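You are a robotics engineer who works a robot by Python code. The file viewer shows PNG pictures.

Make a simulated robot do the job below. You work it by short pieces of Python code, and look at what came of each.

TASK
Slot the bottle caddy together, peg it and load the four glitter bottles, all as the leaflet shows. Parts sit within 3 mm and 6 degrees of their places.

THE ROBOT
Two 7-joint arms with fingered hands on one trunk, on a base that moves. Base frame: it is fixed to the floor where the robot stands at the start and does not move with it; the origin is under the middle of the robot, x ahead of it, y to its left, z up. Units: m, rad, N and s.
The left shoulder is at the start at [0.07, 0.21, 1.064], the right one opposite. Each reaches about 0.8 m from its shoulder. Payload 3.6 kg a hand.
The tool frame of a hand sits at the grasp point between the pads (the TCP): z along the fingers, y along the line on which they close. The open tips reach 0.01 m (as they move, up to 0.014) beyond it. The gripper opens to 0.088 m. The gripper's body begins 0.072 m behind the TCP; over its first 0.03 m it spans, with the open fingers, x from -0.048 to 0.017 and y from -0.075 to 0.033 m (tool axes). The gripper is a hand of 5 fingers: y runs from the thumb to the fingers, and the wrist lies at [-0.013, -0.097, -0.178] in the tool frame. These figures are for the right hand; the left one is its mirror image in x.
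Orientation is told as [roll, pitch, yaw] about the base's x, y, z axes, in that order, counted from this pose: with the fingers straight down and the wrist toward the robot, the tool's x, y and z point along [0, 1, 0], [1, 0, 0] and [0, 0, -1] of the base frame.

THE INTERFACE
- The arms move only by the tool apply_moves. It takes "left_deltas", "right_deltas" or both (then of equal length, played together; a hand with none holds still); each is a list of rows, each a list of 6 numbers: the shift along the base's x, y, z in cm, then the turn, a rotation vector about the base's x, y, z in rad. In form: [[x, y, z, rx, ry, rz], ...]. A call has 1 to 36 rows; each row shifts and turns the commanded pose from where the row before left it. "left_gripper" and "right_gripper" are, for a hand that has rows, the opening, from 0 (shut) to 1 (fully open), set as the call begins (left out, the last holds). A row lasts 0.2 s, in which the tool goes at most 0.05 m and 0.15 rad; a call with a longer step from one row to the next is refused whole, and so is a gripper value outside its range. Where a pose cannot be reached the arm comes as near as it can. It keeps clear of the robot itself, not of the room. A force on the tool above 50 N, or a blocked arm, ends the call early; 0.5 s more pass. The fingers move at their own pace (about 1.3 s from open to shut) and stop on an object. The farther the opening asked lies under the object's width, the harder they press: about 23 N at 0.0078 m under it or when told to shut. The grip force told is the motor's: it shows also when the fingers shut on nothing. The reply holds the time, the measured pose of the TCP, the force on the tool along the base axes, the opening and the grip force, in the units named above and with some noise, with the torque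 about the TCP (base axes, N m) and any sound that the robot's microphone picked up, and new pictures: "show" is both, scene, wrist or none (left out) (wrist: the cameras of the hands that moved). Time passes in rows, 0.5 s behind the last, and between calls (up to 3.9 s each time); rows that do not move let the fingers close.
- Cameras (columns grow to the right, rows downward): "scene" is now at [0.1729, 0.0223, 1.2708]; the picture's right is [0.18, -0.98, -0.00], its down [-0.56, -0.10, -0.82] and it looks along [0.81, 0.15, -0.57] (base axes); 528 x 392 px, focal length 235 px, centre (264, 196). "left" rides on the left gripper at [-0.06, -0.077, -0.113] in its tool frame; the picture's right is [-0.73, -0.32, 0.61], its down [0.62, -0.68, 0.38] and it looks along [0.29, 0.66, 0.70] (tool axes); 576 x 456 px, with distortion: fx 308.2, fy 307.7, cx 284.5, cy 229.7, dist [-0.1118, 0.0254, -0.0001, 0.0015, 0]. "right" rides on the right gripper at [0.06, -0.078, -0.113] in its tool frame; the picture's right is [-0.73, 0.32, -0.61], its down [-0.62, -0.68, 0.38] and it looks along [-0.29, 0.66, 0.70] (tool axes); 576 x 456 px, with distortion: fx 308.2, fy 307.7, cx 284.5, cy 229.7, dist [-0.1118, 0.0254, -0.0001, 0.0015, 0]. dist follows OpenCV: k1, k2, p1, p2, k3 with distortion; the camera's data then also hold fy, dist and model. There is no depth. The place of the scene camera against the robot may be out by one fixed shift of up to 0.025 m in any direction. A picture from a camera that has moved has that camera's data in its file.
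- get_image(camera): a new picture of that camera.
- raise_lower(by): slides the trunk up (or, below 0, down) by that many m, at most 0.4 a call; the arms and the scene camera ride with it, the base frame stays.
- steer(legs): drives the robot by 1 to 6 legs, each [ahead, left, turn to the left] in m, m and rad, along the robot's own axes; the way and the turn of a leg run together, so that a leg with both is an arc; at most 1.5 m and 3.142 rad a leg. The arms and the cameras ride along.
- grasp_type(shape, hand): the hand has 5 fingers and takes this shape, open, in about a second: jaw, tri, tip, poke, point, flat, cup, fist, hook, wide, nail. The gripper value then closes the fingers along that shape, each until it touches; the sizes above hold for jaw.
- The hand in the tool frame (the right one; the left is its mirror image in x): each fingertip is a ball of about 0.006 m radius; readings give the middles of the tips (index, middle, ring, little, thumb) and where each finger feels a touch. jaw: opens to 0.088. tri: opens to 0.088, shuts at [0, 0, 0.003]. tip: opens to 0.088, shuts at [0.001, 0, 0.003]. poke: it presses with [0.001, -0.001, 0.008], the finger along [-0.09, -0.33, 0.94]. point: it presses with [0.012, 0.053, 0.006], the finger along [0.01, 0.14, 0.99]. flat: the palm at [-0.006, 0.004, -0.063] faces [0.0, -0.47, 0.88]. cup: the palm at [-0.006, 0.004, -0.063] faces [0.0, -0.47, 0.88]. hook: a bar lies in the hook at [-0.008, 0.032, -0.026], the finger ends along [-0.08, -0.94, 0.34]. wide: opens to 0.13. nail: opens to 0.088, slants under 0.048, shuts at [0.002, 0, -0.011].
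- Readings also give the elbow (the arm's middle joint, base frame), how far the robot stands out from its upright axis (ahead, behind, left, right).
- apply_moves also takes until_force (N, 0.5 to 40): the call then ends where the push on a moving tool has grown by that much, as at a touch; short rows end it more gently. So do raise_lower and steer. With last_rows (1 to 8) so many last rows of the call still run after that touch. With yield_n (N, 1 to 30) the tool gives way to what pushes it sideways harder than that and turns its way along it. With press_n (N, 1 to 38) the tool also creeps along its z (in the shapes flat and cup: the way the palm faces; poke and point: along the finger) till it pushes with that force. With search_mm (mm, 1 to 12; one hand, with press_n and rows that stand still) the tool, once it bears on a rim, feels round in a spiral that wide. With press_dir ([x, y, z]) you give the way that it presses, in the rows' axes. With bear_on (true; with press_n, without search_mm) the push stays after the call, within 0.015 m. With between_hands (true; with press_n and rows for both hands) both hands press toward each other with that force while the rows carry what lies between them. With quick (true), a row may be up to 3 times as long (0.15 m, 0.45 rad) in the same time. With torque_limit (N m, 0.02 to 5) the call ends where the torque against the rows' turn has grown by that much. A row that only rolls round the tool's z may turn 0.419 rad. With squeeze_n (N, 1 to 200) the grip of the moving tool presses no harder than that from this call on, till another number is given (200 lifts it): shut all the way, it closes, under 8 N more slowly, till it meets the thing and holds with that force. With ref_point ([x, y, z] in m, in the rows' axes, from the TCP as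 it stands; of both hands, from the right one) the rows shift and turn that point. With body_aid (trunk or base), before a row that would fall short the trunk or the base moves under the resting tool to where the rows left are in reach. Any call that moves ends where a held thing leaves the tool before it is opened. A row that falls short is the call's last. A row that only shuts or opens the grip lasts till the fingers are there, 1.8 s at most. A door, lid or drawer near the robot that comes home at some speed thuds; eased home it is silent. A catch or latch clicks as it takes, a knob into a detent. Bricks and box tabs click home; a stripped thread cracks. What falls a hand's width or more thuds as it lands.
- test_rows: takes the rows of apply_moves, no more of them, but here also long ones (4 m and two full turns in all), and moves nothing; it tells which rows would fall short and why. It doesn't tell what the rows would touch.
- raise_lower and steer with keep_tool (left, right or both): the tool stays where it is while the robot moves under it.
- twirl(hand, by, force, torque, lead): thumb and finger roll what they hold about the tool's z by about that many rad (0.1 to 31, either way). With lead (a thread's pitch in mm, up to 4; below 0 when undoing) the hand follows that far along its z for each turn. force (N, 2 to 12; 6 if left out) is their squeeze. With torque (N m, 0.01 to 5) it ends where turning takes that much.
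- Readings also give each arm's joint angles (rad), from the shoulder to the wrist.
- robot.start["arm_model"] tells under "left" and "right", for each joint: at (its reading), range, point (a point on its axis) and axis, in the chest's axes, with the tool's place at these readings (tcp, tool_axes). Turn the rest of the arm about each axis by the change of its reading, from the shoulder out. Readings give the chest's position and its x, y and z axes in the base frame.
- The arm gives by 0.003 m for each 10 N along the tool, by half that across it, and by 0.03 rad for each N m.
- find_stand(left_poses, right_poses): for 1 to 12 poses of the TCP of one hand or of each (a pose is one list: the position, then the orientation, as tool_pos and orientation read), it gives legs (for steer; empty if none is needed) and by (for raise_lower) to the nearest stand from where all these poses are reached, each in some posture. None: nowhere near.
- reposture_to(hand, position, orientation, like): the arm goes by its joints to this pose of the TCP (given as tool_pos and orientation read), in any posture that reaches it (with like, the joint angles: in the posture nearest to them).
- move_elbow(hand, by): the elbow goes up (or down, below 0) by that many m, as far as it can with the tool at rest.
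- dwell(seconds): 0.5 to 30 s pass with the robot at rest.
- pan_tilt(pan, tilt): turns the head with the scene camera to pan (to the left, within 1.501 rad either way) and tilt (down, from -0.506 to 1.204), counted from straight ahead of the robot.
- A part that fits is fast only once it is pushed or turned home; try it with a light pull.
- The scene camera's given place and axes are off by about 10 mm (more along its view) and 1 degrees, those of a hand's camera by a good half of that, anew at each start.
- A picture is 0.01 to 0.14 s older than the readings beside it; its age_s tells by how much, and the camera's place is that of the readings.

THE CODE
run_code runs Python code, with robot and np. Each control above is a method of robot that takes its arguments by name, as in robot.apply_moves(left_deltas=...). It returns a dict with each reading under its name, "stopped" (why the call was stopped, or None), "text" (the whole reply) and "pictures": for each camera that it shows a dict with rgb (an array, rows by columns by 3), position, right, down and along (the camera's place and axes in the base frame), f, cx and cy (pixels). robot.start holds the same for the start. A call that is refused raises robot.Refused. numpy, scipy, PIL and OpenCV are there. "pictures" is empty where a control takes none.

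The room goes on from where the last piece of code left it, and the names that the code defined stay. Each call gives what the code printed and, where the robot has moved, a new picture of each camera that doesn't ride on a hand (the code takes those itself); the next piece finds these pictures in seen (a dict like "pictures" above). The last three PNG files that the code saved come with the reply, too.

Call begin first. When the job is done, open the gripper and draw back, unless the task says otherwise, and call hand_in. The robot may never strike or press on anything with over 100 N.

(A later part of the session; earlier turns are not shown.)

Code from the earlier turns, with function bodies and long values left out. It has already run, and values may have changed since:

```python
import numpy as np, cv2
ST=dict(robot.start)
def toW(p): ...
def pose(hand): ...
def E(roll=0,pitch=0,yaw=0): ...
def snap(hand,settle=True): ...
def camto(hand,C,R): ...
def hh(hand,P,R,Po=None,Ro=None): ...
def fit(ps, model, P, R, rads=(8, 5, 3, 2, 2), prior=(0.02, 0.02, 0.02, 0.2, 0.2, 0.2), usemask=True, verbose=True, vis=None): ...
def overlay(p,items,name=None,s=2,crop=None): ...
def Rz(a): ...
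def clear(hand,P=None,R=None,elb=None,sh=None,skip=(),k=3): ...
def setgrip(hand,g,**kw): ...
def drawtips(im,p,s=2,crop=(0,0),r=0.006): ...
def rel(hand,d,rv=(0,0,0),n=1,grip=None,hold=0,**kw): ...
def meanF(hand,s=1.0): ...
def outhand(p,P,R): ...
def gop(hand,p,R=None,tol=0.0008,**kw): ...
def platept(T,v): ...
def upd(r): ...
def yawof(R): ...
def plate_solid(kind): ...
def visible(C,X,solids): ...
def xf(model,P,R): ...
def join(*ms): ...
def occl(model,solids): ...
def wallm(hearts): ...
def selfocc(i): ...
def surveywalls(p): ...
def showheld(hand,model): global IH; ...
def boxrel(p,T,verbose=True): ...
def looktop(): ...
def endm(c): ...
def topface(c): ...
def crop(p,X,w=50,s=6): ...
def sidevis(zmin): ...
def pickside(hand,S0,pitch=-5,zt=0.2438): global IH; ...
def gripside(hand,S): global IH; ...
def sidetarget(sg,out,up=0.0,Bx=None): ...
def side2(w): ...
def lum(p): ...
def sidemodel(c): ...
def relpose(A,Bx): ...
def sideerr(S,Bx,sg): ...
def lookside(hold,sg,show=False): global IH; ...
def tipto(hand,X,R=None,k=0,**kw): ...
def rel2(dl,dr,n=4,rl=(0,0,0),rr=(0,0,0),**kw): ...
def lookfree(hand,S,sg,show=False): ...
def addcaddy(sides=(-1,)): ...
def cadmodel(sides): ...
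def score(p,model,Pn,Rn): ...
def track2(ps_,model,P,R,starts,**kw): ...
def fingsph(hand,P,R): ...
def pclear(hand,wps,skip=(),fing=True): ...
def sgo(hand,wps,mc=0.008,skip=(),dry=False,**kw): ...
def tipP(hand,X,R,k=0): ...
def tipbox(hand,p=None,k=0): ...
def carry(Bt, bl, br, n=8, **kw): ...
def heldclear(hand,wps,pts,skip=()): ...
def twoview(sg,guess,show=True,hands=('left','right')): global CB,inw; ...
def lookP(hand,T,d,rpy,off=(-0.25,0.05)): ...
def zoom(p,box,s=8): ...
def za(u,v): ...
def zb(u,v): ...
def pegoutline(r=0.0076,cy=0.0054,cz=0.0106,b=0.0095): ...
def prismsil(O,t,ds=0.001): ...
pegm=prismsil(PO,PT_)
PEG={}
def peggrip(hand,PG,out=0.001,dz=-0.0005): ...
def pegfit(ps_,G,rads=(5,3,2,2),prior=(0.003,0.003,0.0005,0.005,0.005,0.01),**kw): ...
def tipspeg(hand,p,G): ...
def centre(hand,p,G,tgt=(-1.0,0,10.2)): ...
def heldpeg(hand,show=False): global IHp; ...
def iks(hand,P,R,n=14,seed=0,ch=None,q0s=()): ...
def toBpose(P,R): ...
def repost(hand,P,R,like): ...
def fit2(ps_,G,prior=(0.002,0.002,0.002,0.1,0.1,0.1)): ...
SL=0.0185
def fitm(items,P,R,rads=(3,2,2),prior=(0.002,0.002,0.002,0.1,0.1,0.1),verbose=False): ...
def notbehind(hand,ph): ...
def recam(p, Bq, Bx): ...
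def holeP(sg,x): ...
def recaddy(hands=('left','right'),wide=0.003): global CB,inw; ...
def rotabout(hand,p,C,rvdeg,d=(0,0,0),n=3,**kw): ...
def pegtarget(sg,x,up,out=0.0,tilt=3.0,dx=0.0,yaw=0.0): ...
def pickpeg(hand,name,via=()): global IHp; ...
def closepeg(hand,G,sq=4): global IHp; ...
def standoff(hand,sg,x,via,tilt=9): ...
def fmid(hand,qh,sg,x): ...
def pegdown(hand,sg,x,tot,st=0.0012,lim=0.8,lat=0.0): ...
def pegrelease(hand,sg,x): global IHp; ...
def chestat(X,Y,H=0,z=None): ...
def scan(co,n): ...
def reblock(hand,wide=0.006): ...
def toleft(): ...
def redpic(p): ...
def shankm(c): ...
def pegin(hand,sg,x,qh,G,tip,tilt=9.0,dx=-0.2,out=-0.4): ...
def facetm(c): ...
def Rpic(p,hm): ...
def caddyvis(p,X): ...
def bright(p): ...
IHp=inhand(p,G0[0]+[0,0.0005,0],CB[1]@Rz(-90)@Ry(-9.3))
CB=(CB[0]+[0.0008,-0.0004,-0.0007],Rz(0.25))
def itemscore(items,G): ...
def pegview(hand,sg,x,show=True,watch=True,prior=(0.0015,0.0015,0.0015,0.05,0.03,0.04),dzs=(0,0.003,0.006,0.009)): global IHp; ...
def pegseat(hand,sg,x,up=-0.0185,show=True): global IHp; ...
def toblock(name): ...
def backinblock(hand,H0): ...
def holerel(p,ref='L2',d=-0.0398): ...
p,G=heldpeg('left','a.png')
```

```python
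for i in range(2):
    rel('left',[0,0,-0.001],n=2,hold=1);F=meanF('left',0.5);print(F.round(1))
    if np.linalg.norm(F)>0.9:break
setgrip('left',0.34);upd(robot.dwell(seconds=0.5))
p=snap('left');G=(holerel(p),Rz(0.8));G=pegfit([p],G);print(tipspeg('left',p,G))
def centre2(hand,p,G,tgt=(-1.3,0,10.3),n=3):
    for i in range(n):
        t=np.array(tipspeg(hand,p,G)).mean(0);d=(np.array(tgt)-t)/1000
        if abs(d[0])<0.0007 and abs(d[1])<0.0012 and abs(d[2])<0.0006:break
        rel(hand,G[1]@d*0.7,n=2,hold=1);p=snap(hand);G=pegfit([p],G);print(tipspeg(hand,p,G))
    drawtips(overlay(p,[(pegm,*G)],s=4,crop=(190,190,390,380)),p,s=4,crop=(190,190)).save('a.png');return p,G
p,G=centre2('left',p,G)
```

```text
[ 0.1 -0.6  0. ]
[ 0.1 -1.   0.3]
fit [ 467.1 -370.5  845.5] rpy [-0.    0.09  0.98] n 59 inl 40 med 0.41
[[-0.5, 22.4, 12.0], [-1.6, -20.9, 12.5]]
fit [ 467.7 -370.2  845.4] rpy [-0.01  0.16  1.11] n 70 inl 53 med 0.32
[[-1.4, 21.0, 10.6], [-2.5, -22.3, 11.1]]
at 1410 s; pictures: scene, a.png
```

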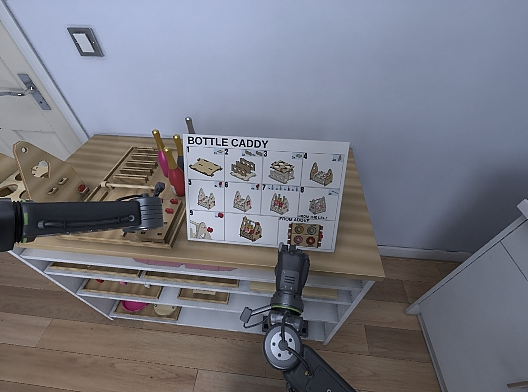

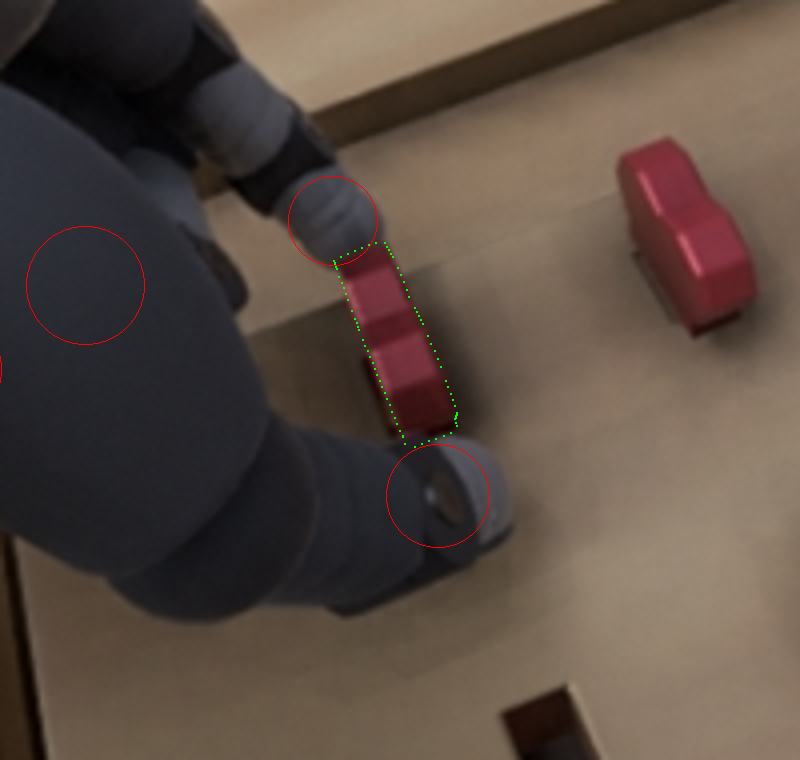

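```python
p,G=closepeg('left',G)
r=rel('left',[0,0,0.006],n=3,until_force=3);p,G=heldpeg('left')
upd(robot.dwell(seconds=2.5));p,G=heldpeg('left','a.png');print(ST['left_touch'])
```

```text
fit [ 466.9 -370.2  843.6] rpy [0.   2.95 1.13] n 53 inl 42 med 0.28
gap 0.0235 [[-1.1, 16.9, 12.5], [-1.9, -18.8, 12.9]] [[-0.0016, 0.0129, 0.0032], None, None, None, [-0.0004, -0.0131, 0.003]]
fit [ 466.4 -370.6  849.3] rpy [-0.15  1.67  0.82] n 53 inl 44 med 0.17
   tips [[-1.4, 16.8, 12.6], [-2.0, -18.8, 13.0]] gap 0.0229 gf 3.6 F [0.5 0.  0.2] [1, 0, 0, 0, 1]
fit [ 466.3 -370.7  849.1] rpy [-0.25  1.75  0.88] n 53 inl 45 med 0.17
   tips [[-1.3, 16.8, 12.7], [-2.0, -18.8, 13.0]] gap 0.0229 gf 4.3 F [0.2 0.1 0. ] [1, 0, 0, 0, 1]
[[-0.0004, 0.0133, 0.0039], None, None, None, [0.0001, -0.0132, 0.0037]]
at 1417 s; pictures: scene, b.png, a.png
```

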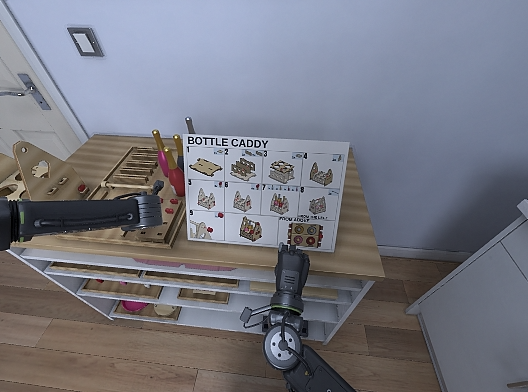

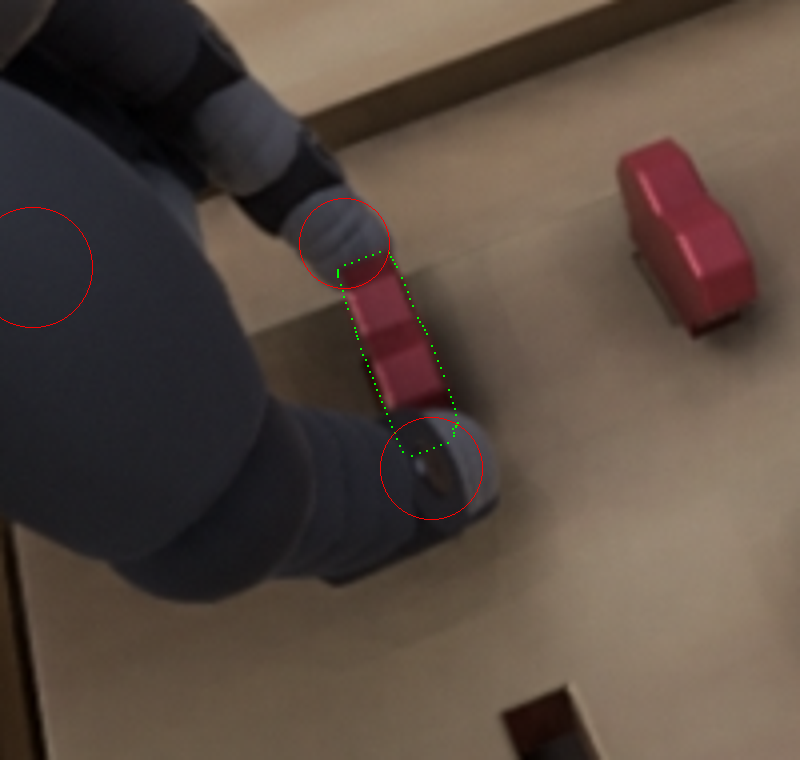

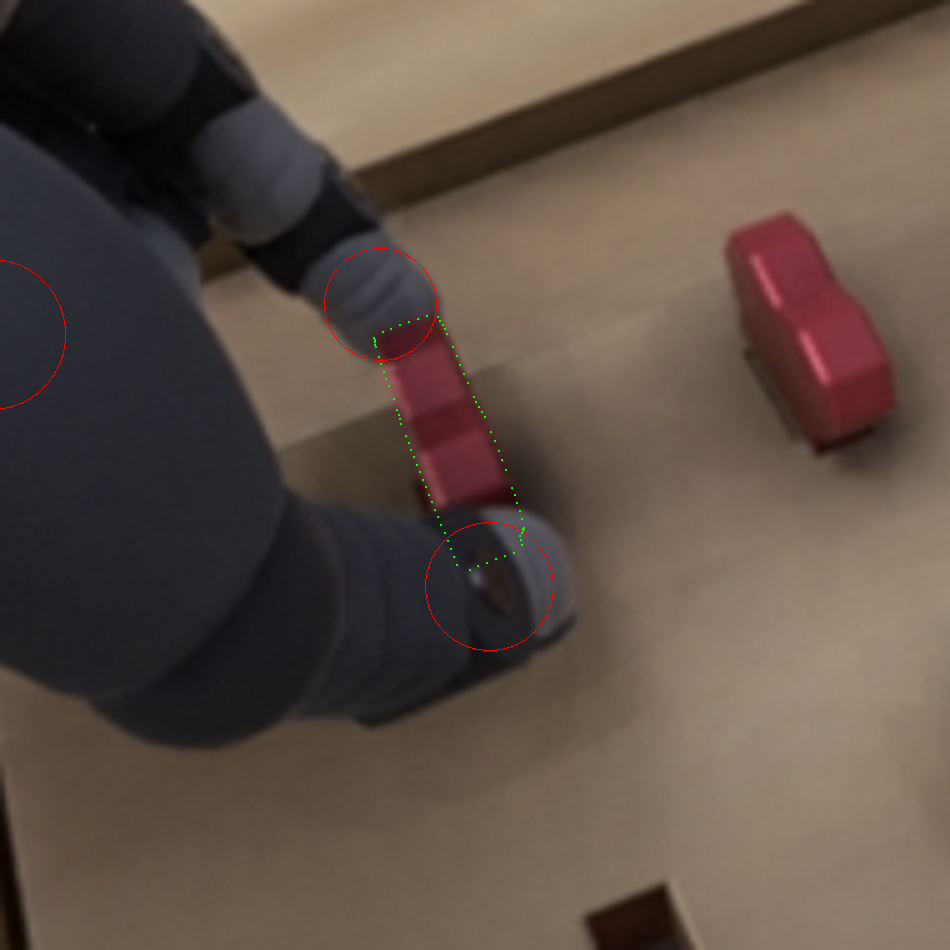

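```python
rel('left',[0,0,-0.0055],n=3,hold=1);setgrip('left',0.34);upd(robot.dwell(seconds=0.5))
p=snap('left');G=(holerel(p),Rz(0.8));G=pegfit([p],G);print(tipspeg('left',p,G))
p,G=centre2('left',p,G,tgt=(-1.3,0,9.6))
def touchz(hand):
    t=ST[hand+'_touch'];T_=ST[hand+'_fingertips'];return [round((t[i][2]-T_[i][2])*1000,1) for i in(0,4)],round((T_[0][1]-T_[4][1])*1000,1)
p,G=closepeg('left',G);print(touchz('left'))
r=rel('left',[0,0,0.006],n=3,until_force=3);p,G=heldpeg('left','a.png');print(touchz('left'))
```

```text
fit [ 467.1 -370.8  845.4] rpy [-0.01 -0.02  1.06] n 62 inl 41 med 0.35
[[-2.4, 22.6, 10.9], [-1.4, -19.0, 12.3]]
fit [ 467.2 -371.5  845.3] rpy [-0.01  0.01  1.35] n 69 inl 54 med 0.4
[[-2.0, 21.6, 9.5], [-1.3, -20.0, 10.9]]
fit [ 466.2 -371.5  844.8] rpy [0.03 3.79 0.91] n 56 inl 53 med 0.2
gap 0.0243 [[-0.6, 16.5, 9.9], [-1.4, -17.4, 10.2]] [[-0.001, 0.0122, 0.0014], None, None, None, [-0.0011, -0.0128, 0.0023]]
([-1.8, -0.1], 33.9)
fit [ 466.4 -370.2  851.6] rpy [-0.14  2.05  0.99] n 55 inl 45 med 0.24
   tips [[-0.9, 16.4, 9.7], [-0.9, -18.1, 10.4]] gap 0.0238 gf 4.3 F [ 0.  -0.1 -0.3] [1, 0, 0, 0, 1]
([-1.4, -1.1], 34.5)
at 1425 s; pictures: scene, b.png, a.png
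```

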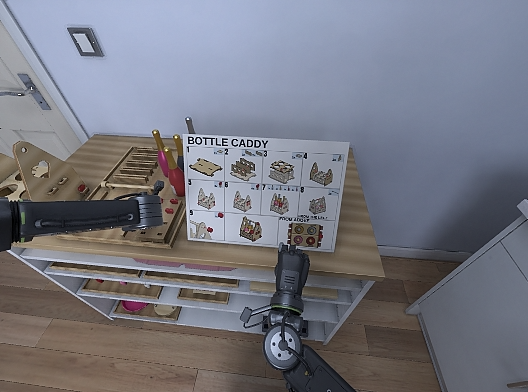

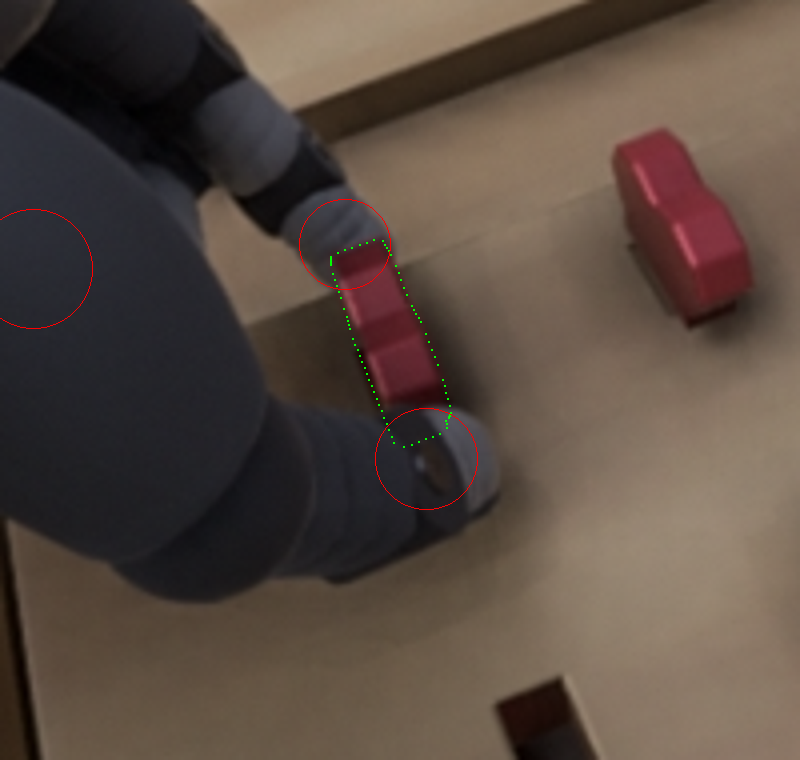

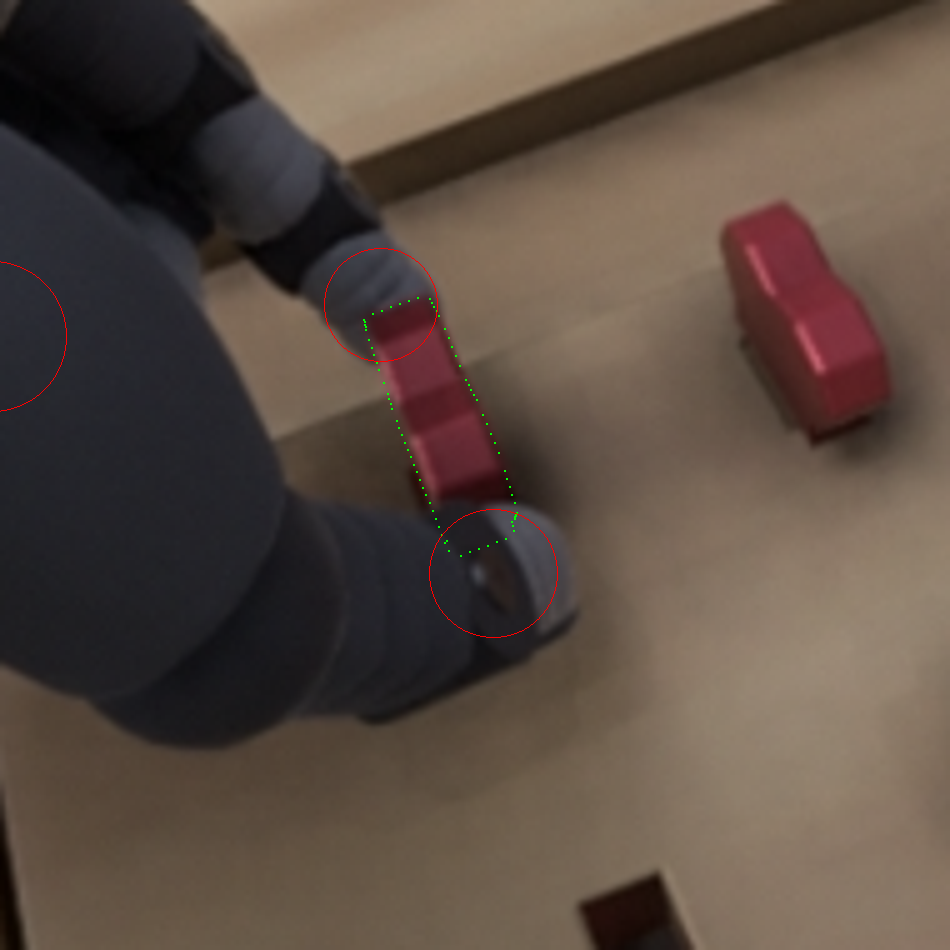

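```python
r=rel('left',[0,0,0.022],n=4,until_force=3);print(touchz('left'))
def watchL(z=0.905):
    Rwat=E(0,-60,-4);Pwat=camto('right',(0.262,0.137,z),Rwat);sgo('right',[(Pwat,Rwat)],mc=0.02)
toleft();print(touchz('left'))
watchL()
ps_=recaddy(hands=('right',),wide=0.005)
p,G=heldpeg('left')
qh,G,tip=standoff('left',1,-0.058,[(np.array([0.44,0.23,0.93]),E(-38,0,0))]);print(ST['left_joint angles'],hh('left',*pose('left')))
```

```text
([-1.6, -0.1], 33.8)
left clear [(0.0197, 'pegs', 'f0'), (0.0574, 'leaflet', 'cam'), (0.0618, 'rimF', 'palm')] 
[1.677, 1.415, -2.091, 2.077, 1.379, -0.305, 0.915] hh 0.17521131532568707 [(0.093, 'leaflet', 'palm'), (0.109, 'leafstand', 'palm'), (0.123, 'pegs', 'palm')]
base [-0.078   0.0707 -0.0242] None
left p [0.3976 0.3002 0.9789] rpy [-38.2   0.1  -1.6] F [ 0.5 -0.2 -0.5] T [-0.01 -0.   -0.02] gap 0.0156 gf 4.3
right p [0.3794 0.0534 0.9163] rpy [ -0.  -59.7  -6.3] F [ 0.4  1.2 -0.4] T [-0.02 -0.01 -0.02] gap 0.0806 gf 0.0
[(0.206, 'cs1_1', 'palm'), (0.207, 'caddy', 'palm'), (0.209, 'cs1_2', 'palm')] [(0.072, 'caddy', 'palm'), (0.083, 'cs1_0', 'palm'), (0.093, 'cs1_1', 'palm')]
([-1.9, 0.3], 28.6)
right clear [(0.0522, 'cs1_0', 'f4'), (0.0528, 'caddy', 'f4'), (0.0636, 'cs1_1', 'f4')] 
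track2 [517.1  16.6 842.3] rpy [-0.18 -0.03  0.37] [[356.0, 912.0]]
fit [398.3 295.  971.6] rpy [ -2.07  -7.28 -92.78] n 42 inl 38 med 0.23
   tips [[-1.0, 12.4, 4.9], [-1.0, -16.3, 6.3]] gap 0.0156 gf 3.9 F [-0.2  0.3  0. ] [1, 0, 0, 0, 1]
rpy [-39.9  -1.9   1.9] hh 0.038
left clear [(0.0152, 'cs1_0', 'f0'), (0.0454, 'cs1_1', 'palm'), (0.051, 'table', 'f0')] 
  caddy seen [-0.3 -1.2 -1.1] [-0.5 -0.4  0.2] 0.41 0.22
  tip[x,out,up] [-0.1 14.7 14.8] roll 0.1 tilt 8.9 yaw -0.2 score [72, 70, 52, 51] fingers [[13.9, 18.9, 35.5], [-14.7, 19.1, 36.8]] midx -0.4 gap 0.0156 F [-0.2  0.2  0.1]
[(0.02, 'caddy', 'palm'), (0.034, 'cs1_0', 'palm'), (0.045, 'cs1_1', 'palm')]
[1.021, 0.826, -1.588, 1.805, 0.311, -0.492, 1.899] 0.0375890611146628
at 1443 s; pictures: scene, a.png
```

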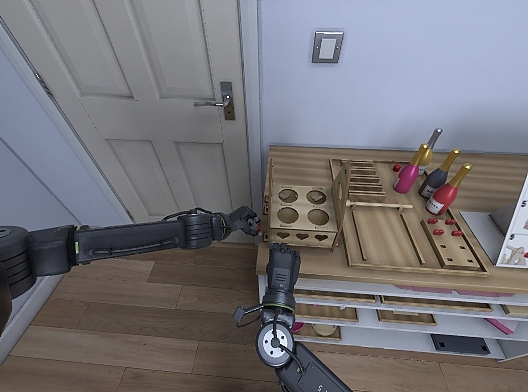

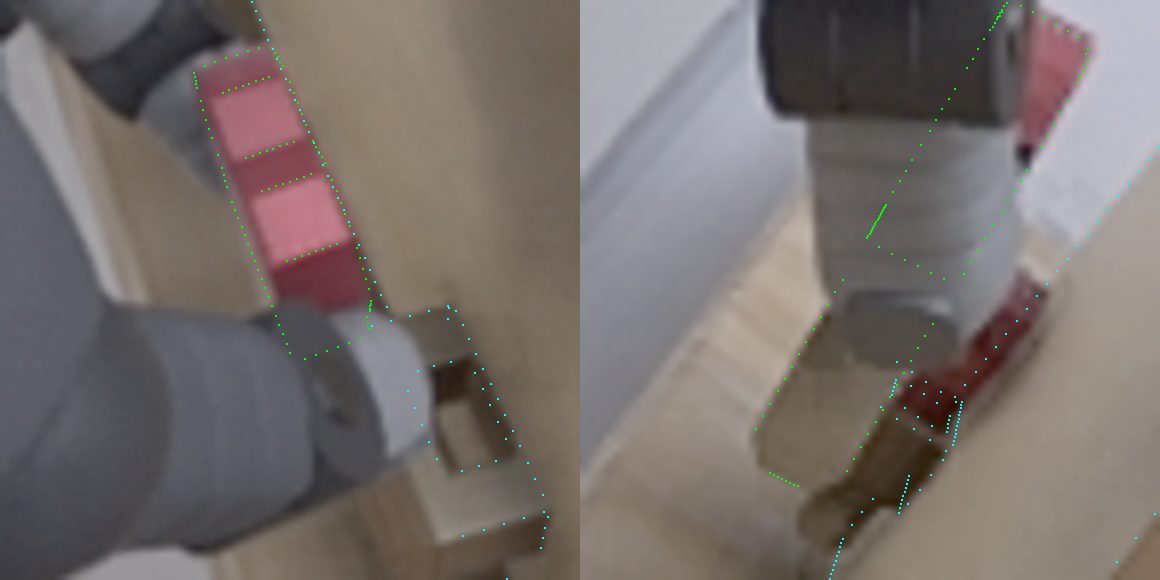

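```python
rel('right',[-0.018,0,0],n=2)
CB=(CB[0]+[-0.0004,-0.0007,-0.0003],Rz(0.28));inw=CB[1][:,1]
qh,G,tip=pegview('left',1,-0.058,show=False)
qh,G,tip=pegin('left',1,-0.058,qh,G,tip,tilt=9.5,dx=-0.1,out=-0.4);print(hh('left',*pose('left')))
```

```text
caddy seen [ 0.  -0.5 -0.8] [-0.1  0.3  0. ] 0.42 0.29
  tip[x,out,up] [-0.7 14.8 15. ] roll -0.4 tilt 8.8 yaw -0.2 score [69, 66, 54, 53] fingers [[13.9, 19.0, 35.6], [-14.8, 19.2, 36.9]] midx -0.4 gap 0.0156 F [-0.2 -0.2 -0.4]
  caddy seen [ 0.3  0.2 -0.7] [ 0.1  0.3 -0.1] 0.53 0.35
  tip[x,out,up] [0.5 1.9 5.3] roll -0.1 tilt 10.0 yaw -0.3 score [75, 72, 52, 54] fingers [[15.3, 6.5, 25.5], [-13.3, 6.6, 26.6]] midx 1.0 gap 0.0156 F [-0.1  0.5 -0.1]
  caddy seen [-0.8 -0.5 -0.1] [ 0.   0.4 -0.1] 0.37 0.32
  tip[x,out,up] [ 0.6 -0.7  1.5] roll -0.1 tilt 9.3 yaw -0.7 score [71, 69, 49, 58] fingers [[15.5, 3.6, 21.8], [-13.2, 3.6, 22.9]] midx 1.2 gap 0.0156 F [ 0.1  0.2 -0. ]
  caddy seen [-0.2 -0.3 -0.4] [-0.   0.3 -0.1] 0.35 0.33
  tip[x,out,up] [-0.4 -0.2  1.7] roll -0.2 tilt 9.2 yaw -0.6 score [77, 57, 49, 59] fingers [[14.4, 4.1, 22.1], [-14.3, 4.1, 23.2]] midx 0.1 gap 0.0156 F [ 0.  -0.1 -0. ]
[(0.02, 'cs1_0', 'palm'), (0.042, 'cs1_1', 'palm'), (0.049, 'table', 'palm')]
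0.02825545632677723
at 1449 s; pictures: scene, a.png
```

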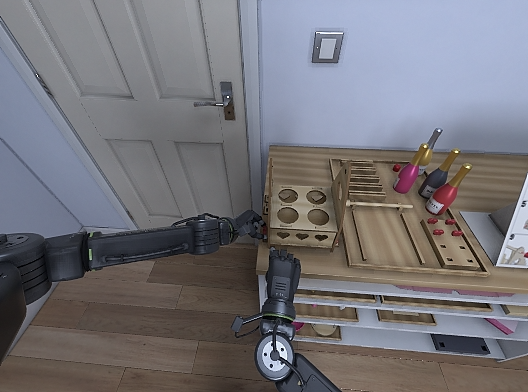

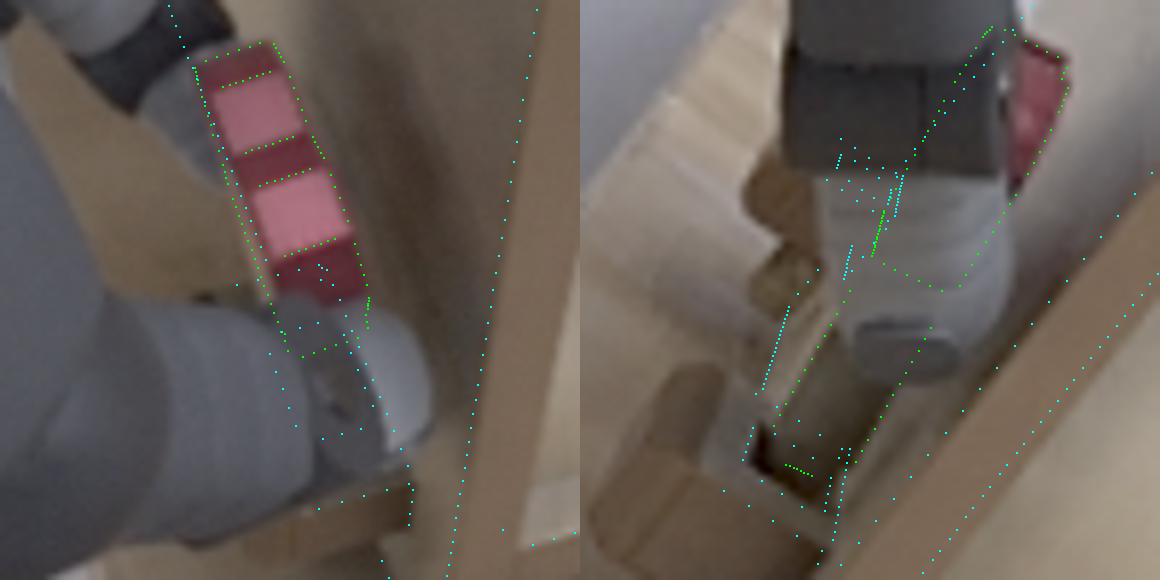

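```python
qh,G,tip=pegdown('left',1,-0.058,0.0048,lat=0.0003)
```

```text
down 1.2 [0.1 0.1 0.2] 0.0156
   down 2.4 [-0.2 -0.   0. ] 0.0156
   down 3.6 [0.5 0.1 0.2] 0.0155
   down 4.8 [ 0.1  0.3 -0. ] 0.0155
  caddy seen [ 0.1 -0.5 -0.8] [ 0.1  0.3 -0.1] 0.38 0.33
  tip[x,out,up] [-1.  -0.5 -1.8] roll 0.0 tilt 10.4 yaw -0.5 score [68, 64, 57, 61] fingers [[13.9, 4.1, 18.2], [-14.8, 4.1, 19.2]] midx -0.5 gap 0.0155 F [ 0.2 -0.1 -0.2]
at 1455 s; pictures: scene, a.png
```

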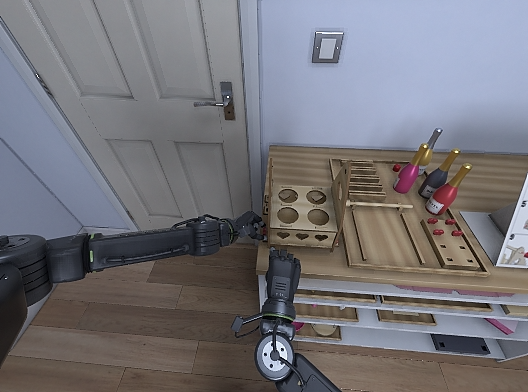

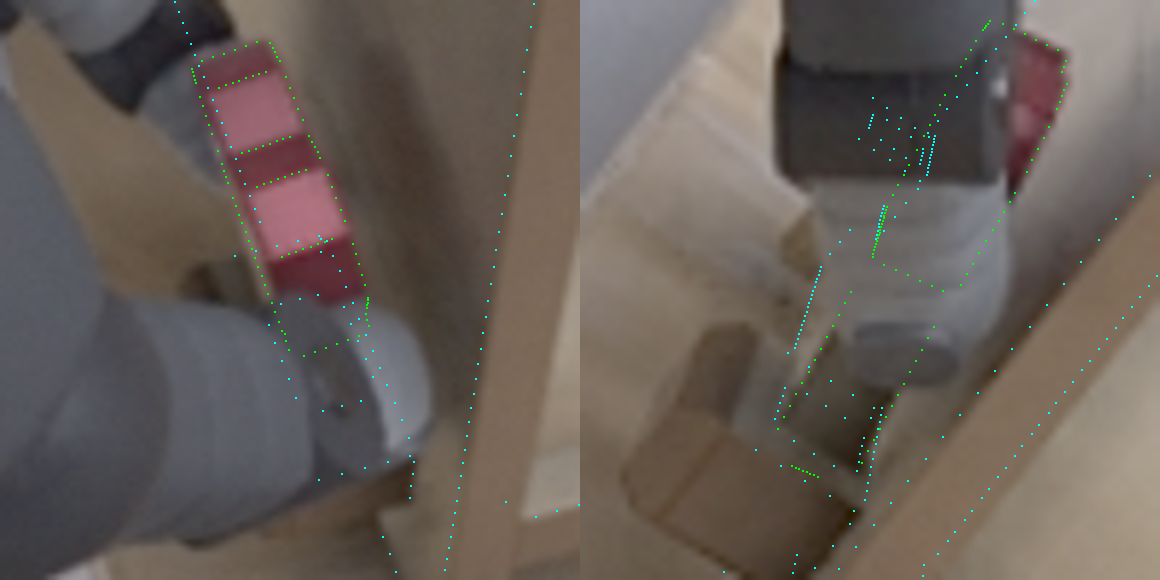

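```python
rel('left',[0.0003,0,0]);qh,G,tip=pegdown('left',1,-0.058,0.0016,st=0.0008,lat=0.0002)
if tip[2]<-2.4: qh,G,tip=pegrelease('left',1,-0.058)
```

```text
down 0.8 [ 0.1  0.1 -0.2] 0.0155
   down 1.6 [ 0.2 -0.1  0.2] 0.0155
  caddy seen [-0.2  0.3 -0.6] [ 0.   0.5 -0.2] 0.33 0.38
  tip[x,out,up] [-0.7 -1.1 -3.9] roll 0.0 tilt 11.4 yaw -0.5 score [67, 63, 52, 44] fingers [[13.9, 4.1, 16.2], [-14.7, 4.1, 17.3]] midx -0.4 gap 0.0155 F [ 0.1 -0.1 -0.4]
  caddy seen [ 0.7 -0.2  0.1] [-0.2  0.4 -0. ] 0.31 0.3
  tip[x,out,up] [ -0.4  -0.1 -17.9] roll 0.2 tilt -0.6 yaw -1.4 score [97, 96, 30, 25] fingers [[21.9, 17.3, 24.1], [-21.8, 17.3, 23.8]] midx 0.1 gap 0.0293 F [ 0.2  0.2 -0.4]
at 1464 s; pictures: scene, b.png, a.png
```

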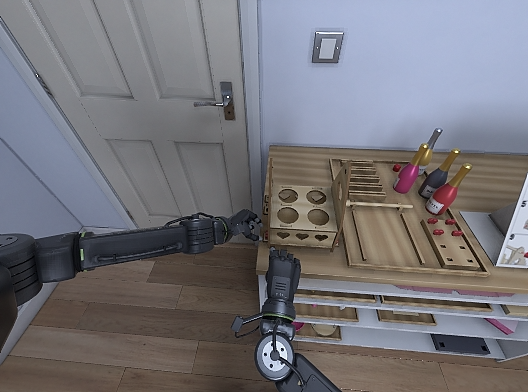

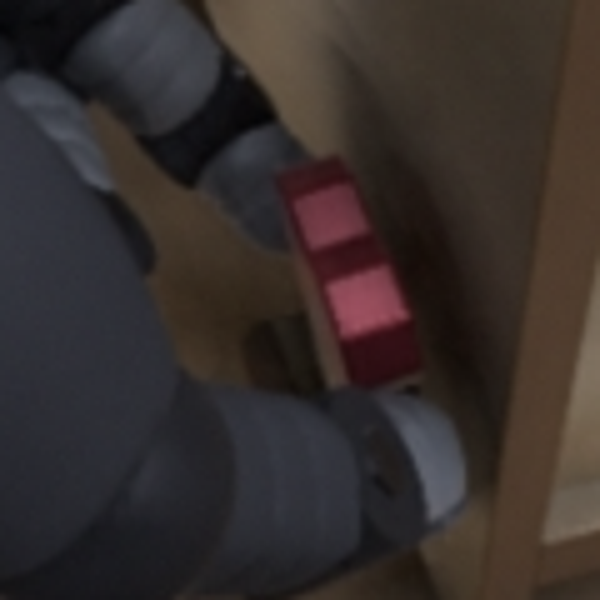

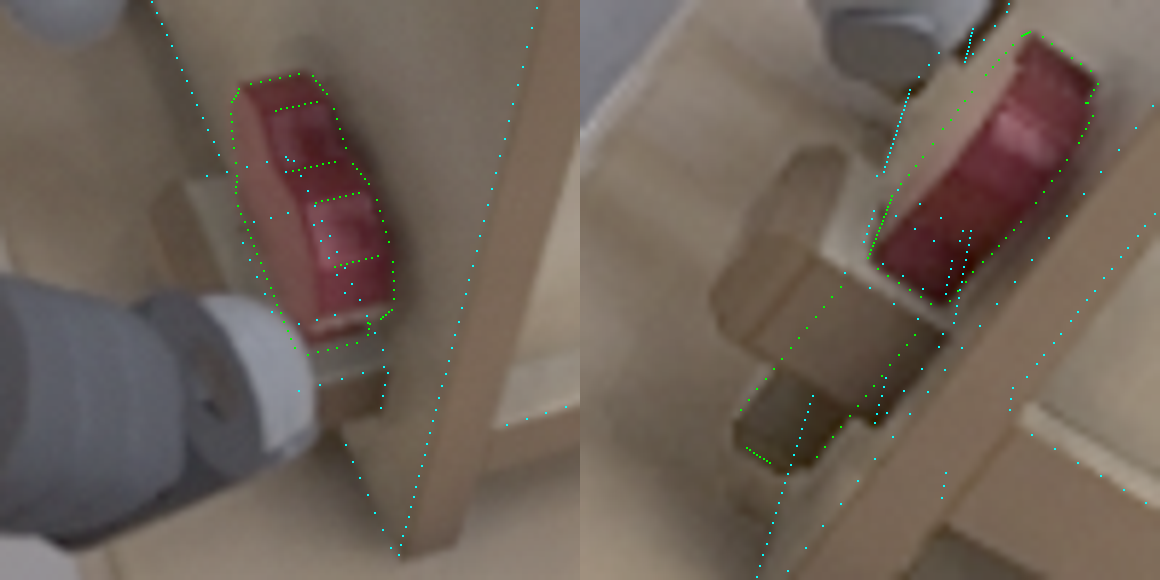

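```python
def pickpeg(hand,name,via=()):
    G=PEG[name];Pg,Rg=peggrip(hand,G,out=0.0012)
    sgo(hand,list(via)+[(Pg+[-0.01,0,0.05],Rg)],grip=0.34)
    p=gop(hand,Pg+[0,0,0.025],Rg,step=0.01,tol=0.0015)
    G=pegfit([p],G,rads=(6,3,2,2),prior=(0.004,0.004,0.0005,0.005,0.005,0.01));t=np.array(tipspeg(hand,p,G));print(t.tolist(),clear(hand))
    if not 38<abs(t[0,1]-t[1,1])<46: raise Exception('opening')
    d=(np.array([-1.2,0,10.8])-t.mean(0))/1000
    r=rel(hand,G[1]@d,n=8,until_force=2.5)
    p=snap(hand);G=pegfit([p],G);print(tipspeg(hand,p,G),toW(ST[hand+'_mean force']).round(1))
    return centre2(hand,p,G,tgt=(-1.3,0,10.0))
PEG['L2']=(PEG['L2'][0]*[1,1,0]+[0,0,0.845],Rz(0.9));PEG['L3']=(PEG['L3'][0]*[1,1,0]+[0,0,0.845],Rz(0.9))
p,G=toblock('L2');print(ST['left_joint angles'])
```

```text
left clear [(0.0077, 'caddy', 'f0'), (0.0217, 'cs1_0', 'f0'), (0.0431, 'table', 'f4')] 
[1.346, 1.588, -1.726, 2.309, 0.48, -0.946, 2.124] hh 0.2390892396125006
right clear [(0.0641, 'caddy', 'f4'), (0.0679, 'cs1_0', 'f4'), (0.0785, 'cs1_1', 'f4')] 
base [-0.0737 -0.7862  0.0068] None
[(0.136, 'pegs', 'palm'), (0.152, 'rimF', 'palm'), (0.157, 'leaflet', 'palm')] [(0.096, 'table', 'palm'), (0.115, 'leaflet', 'palm'), (0.141, 'leafstand', 'palm')]
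left clear [(0.0416, 'pegs', 'f0'), (0.0478, 'leaflet', 'cam'), (0.0871, 'table', 'f0')] 
[1.328, 1.028, -1.733, 1.672, 0.606, -1.408, 2.642] [(0.047, 'leaflet', 'cam'), (0.059, 'pegs', 'palm'), (0.094, 'rimF', 'palm')]
track [ 489.2 -394.7  844.5] rpy [-0.   -0.01 -0.08] score 113/281
  block shift [-0.8  0.3  0.5]
(2, 'every row is in reach')
left clear [(0.0322, 'pegs', 'f0'), (0.0418, 'leaflet', 'cam'), (0.0776, 'table', 'f0')] 
gop err [0.6 0.7 0.3] [-0.1  0.1 -0.2]
fit [ 507.2 -370.4  845.5] rpy [-0.   -0.    0.84] n 38 inl 36 med 0.27
[[-0.9, 20.7, 33.8], [-1.6, -20.8, 36.4]] [(0.024, 'pegs', 'palm'), (0.029, 'leaflet', 'cam'), (0.07, 'table', 'palm')]
fit [ 506.5 -373.   845.5] rpy [0.   0.07 1.02] n 66 inl 48 med 0.44
[[0.4, 21.2, 9.4], [-0.4, -20.3, 12.0]] [-0.3  0.4 -0. ]
fit [ 506.6 -371.7  845.6] rpy [0.   0.14 1.21] n 68 inl 47 med 0.42
[[-0.0, 20.4, 10.1], [-0.9, -21.1, 12.7]]
fit [ 507.5 -372.2  845.6] rpy [-0.   0.2  1.3] n 69 inl 52 med 0.32
[[-0.9, 21.7, 8.0], [-1.9, -19.8, 10.6]]
fit [ 507.5 -372.2  845.6] rpy [-0.01  0.25  1.43] n 69 inl 51 med 0.32
[[-0.8, 21.7, 8.0], [-1.9, -19.8, 10.6]]
[1.21, 0.925, -1.735, 1.485, 0.546, -1.295, 2.681]
at 1487 s; pictures: scene, c.png, a.png
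```

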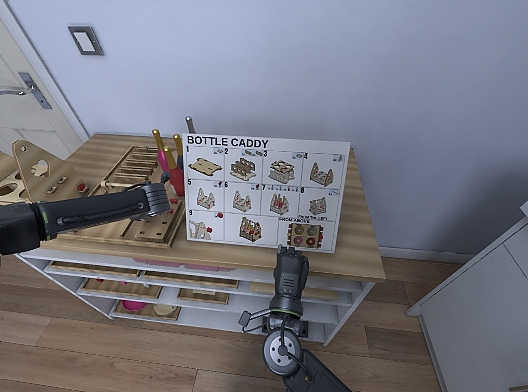

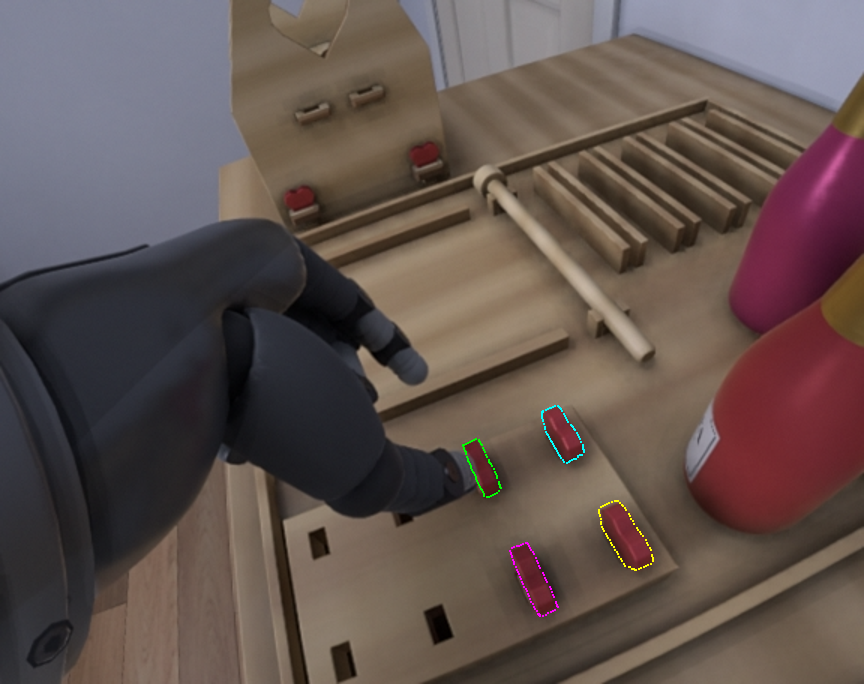

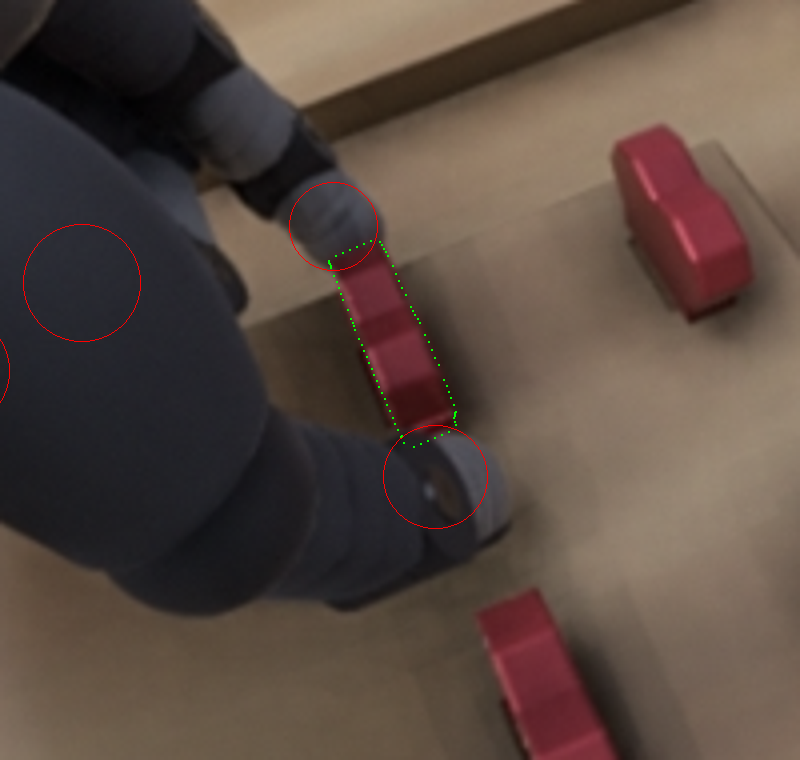

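```python
print(((p['tP']+p['tR']@[0,-0.0005,0.0026]-G[0])@G[1]*1000).round(1))
p,G=closepeg('left',G);print(touchz('left'))
r=rel('left',[0,0,0.006],n=3,until_force=3);p,G=heldpeg('left','a.png');print(touchz('left'))
```

```text
[-1.5  0.3  9.6]
fit [ 506.6 -372.2  845.1] rpy [-0.    3.54  1.01] n 55 inl 51 med 0.22
gap 0.0194 [[0.2, 16.5, 9.2], [-1.2, -16.1, 10.8]] [[0.0001, 0.014, 0.0032], None, None, None, [-0.0001, -0.013, 0.0022]]
([-0.7, 0.3], 32.6)
  stop: stopped in row 3 (left hand): the force on the tool changed by as much as was asked; the commanded pose now lies on the row's line, as far along as the tool got
fit [ 505.9 -372.6  846. ] rpy [-0.09  3.35  1.12] n 52 inl 48 med 0.19
   tips [[0.4, 17.1, 9.9], [-1.3, -16.0, 12.3]] gap 0.0192 gf 4.0 F [-0.3  1.6 -1.2] [1, 0, 0, 0, 1]
([-1.7, 1.3], 33.2)
at 1491 s; pictures: scene, b.png, a.png
```

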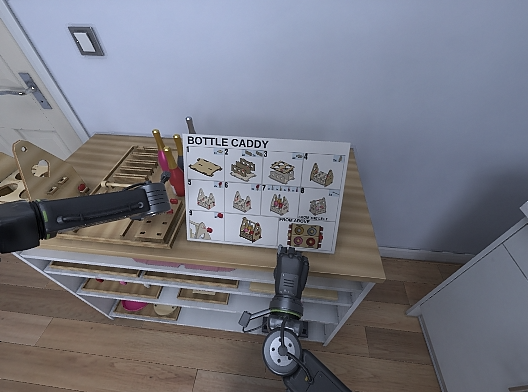

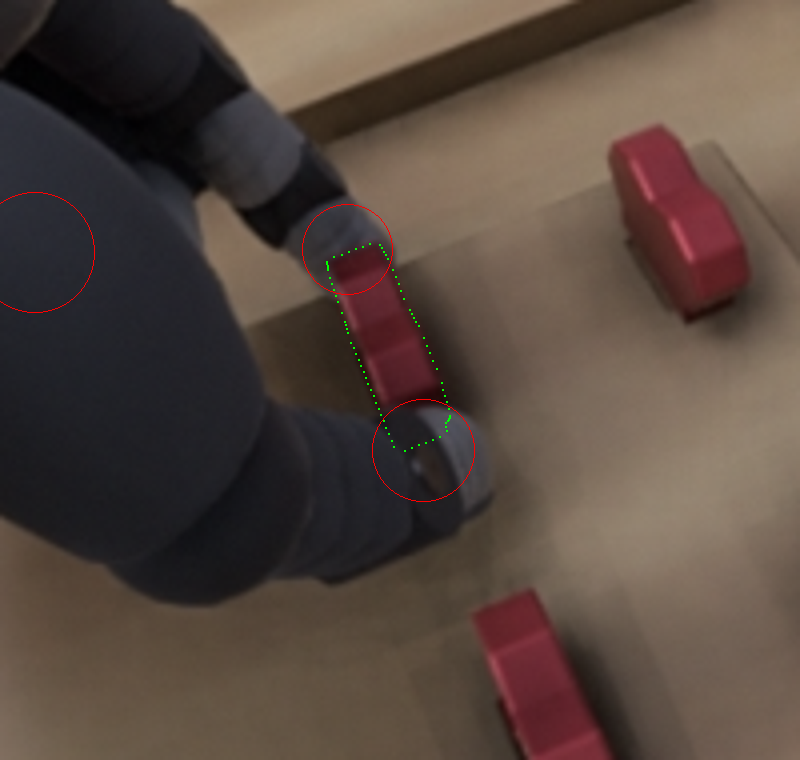

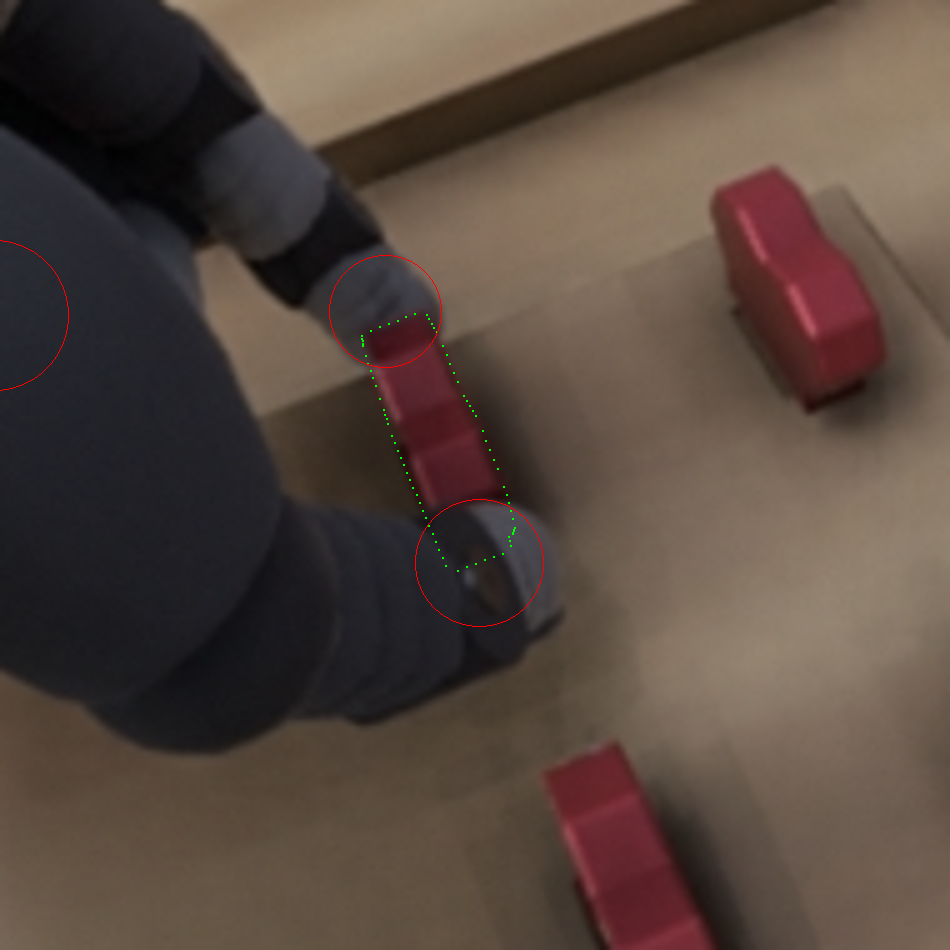

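```python
p,G=heldpeg('left','a.png'); print(touchz('left')); print(meanF('left',1.0)); print(G[0],PEG['L2'][0])
```

```text
fit [ 505.9 -372.6  845.9] rpy [-0.26  3.43  0.82] n 52 inl 48 med 0.21
   tips [[0.3, 17.1, 10.1], [-1.2, -16.1, 12.4]] gap 0.0192 gf 3.9 F [-0.3  1.  -1.1] [1, 0, 0, 0, 1]
([-0.9, 1.1], 33.2)
[-0.7934  0.9498 -1.35  ]
[ 0.5059 -0.3726  0.8459] [ 0.5064 -0.3713  0.8455]
at 1493 s; pictures: scene, a.png
```

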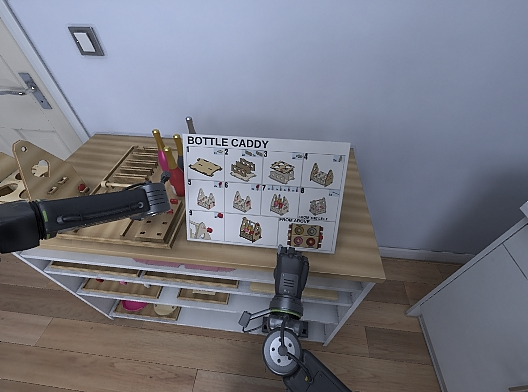

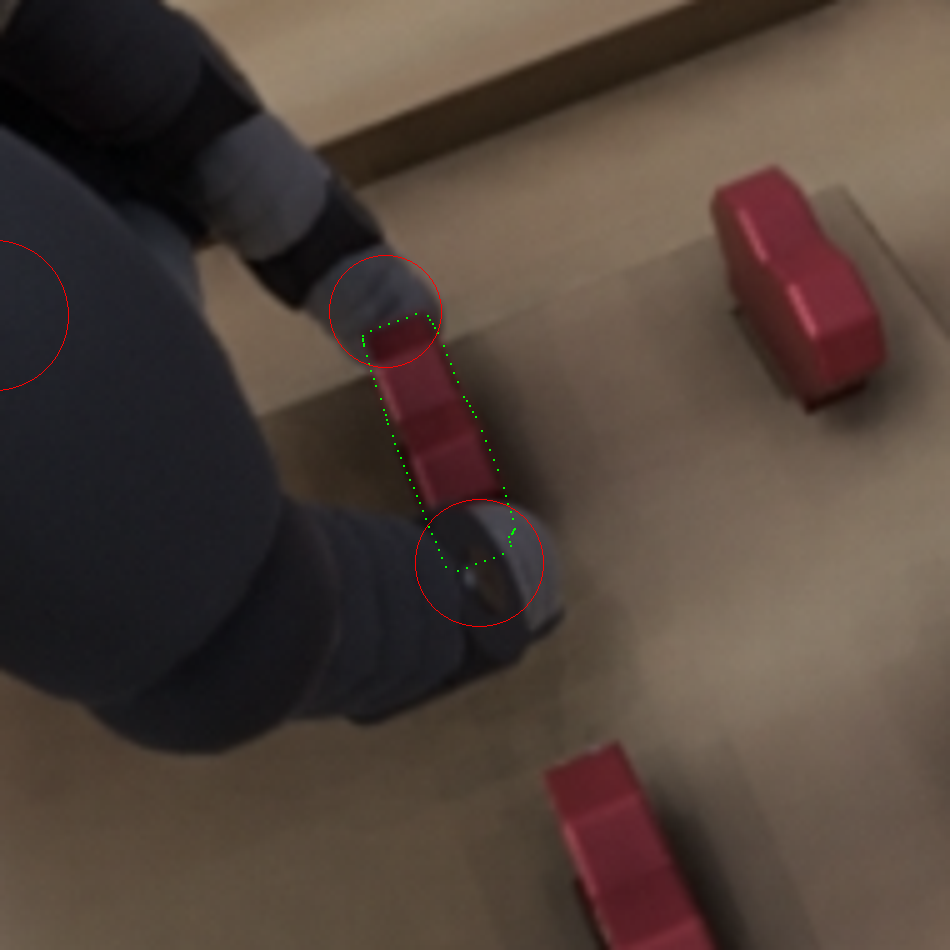

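```python
rel('left',np.array([0,0.0005,-0.0005]),n=2,hold=1)
setgrip('left',0.34);upd(robot.dwell(seconds=0.5))
p=snap('left');G=pegfit([p],PEG['L2'],rads=(6,3,2,2),prior=(0.003,0.003,0.0005,0.005,0.005,0.01));print(tipspeg('left',p,G))
p,G=centre2('left',p,G,tgt=(-1.3,0,9.6));print(tipspeg('left',p,G),meanF('left',0.6))
```

```text
fit [ 507.3 -372.7  845.5] rpy [-0.   -0.01  0.87] n 68 inl 47 med 0.38
[[-0.3, 22.1, 11.1], [-2.6, -21.8, 13.0]]
fit [ 506.3 -371.   845.5] rpy [-0.    0.01  0.99] n 73 inl 57 med 0.3
[[-0.4, 21.6, 10.0], [-2.8, -22.3, 12.0]]
fit [ 507.3 -372.3  845.5] rpy [0.   0.06 1.2 ] n 74 inl 56 med 0.39
[[-0.1, 21.6, 8.8], [-2.7, -22.3, 10.7]]
[[-0.1, 21.6, 8.8], [-2.7, -22.3, 10.7]] [-0.0071 -0.0579  0.24  ]
at 1499 s; pictures: scene, a.png
```

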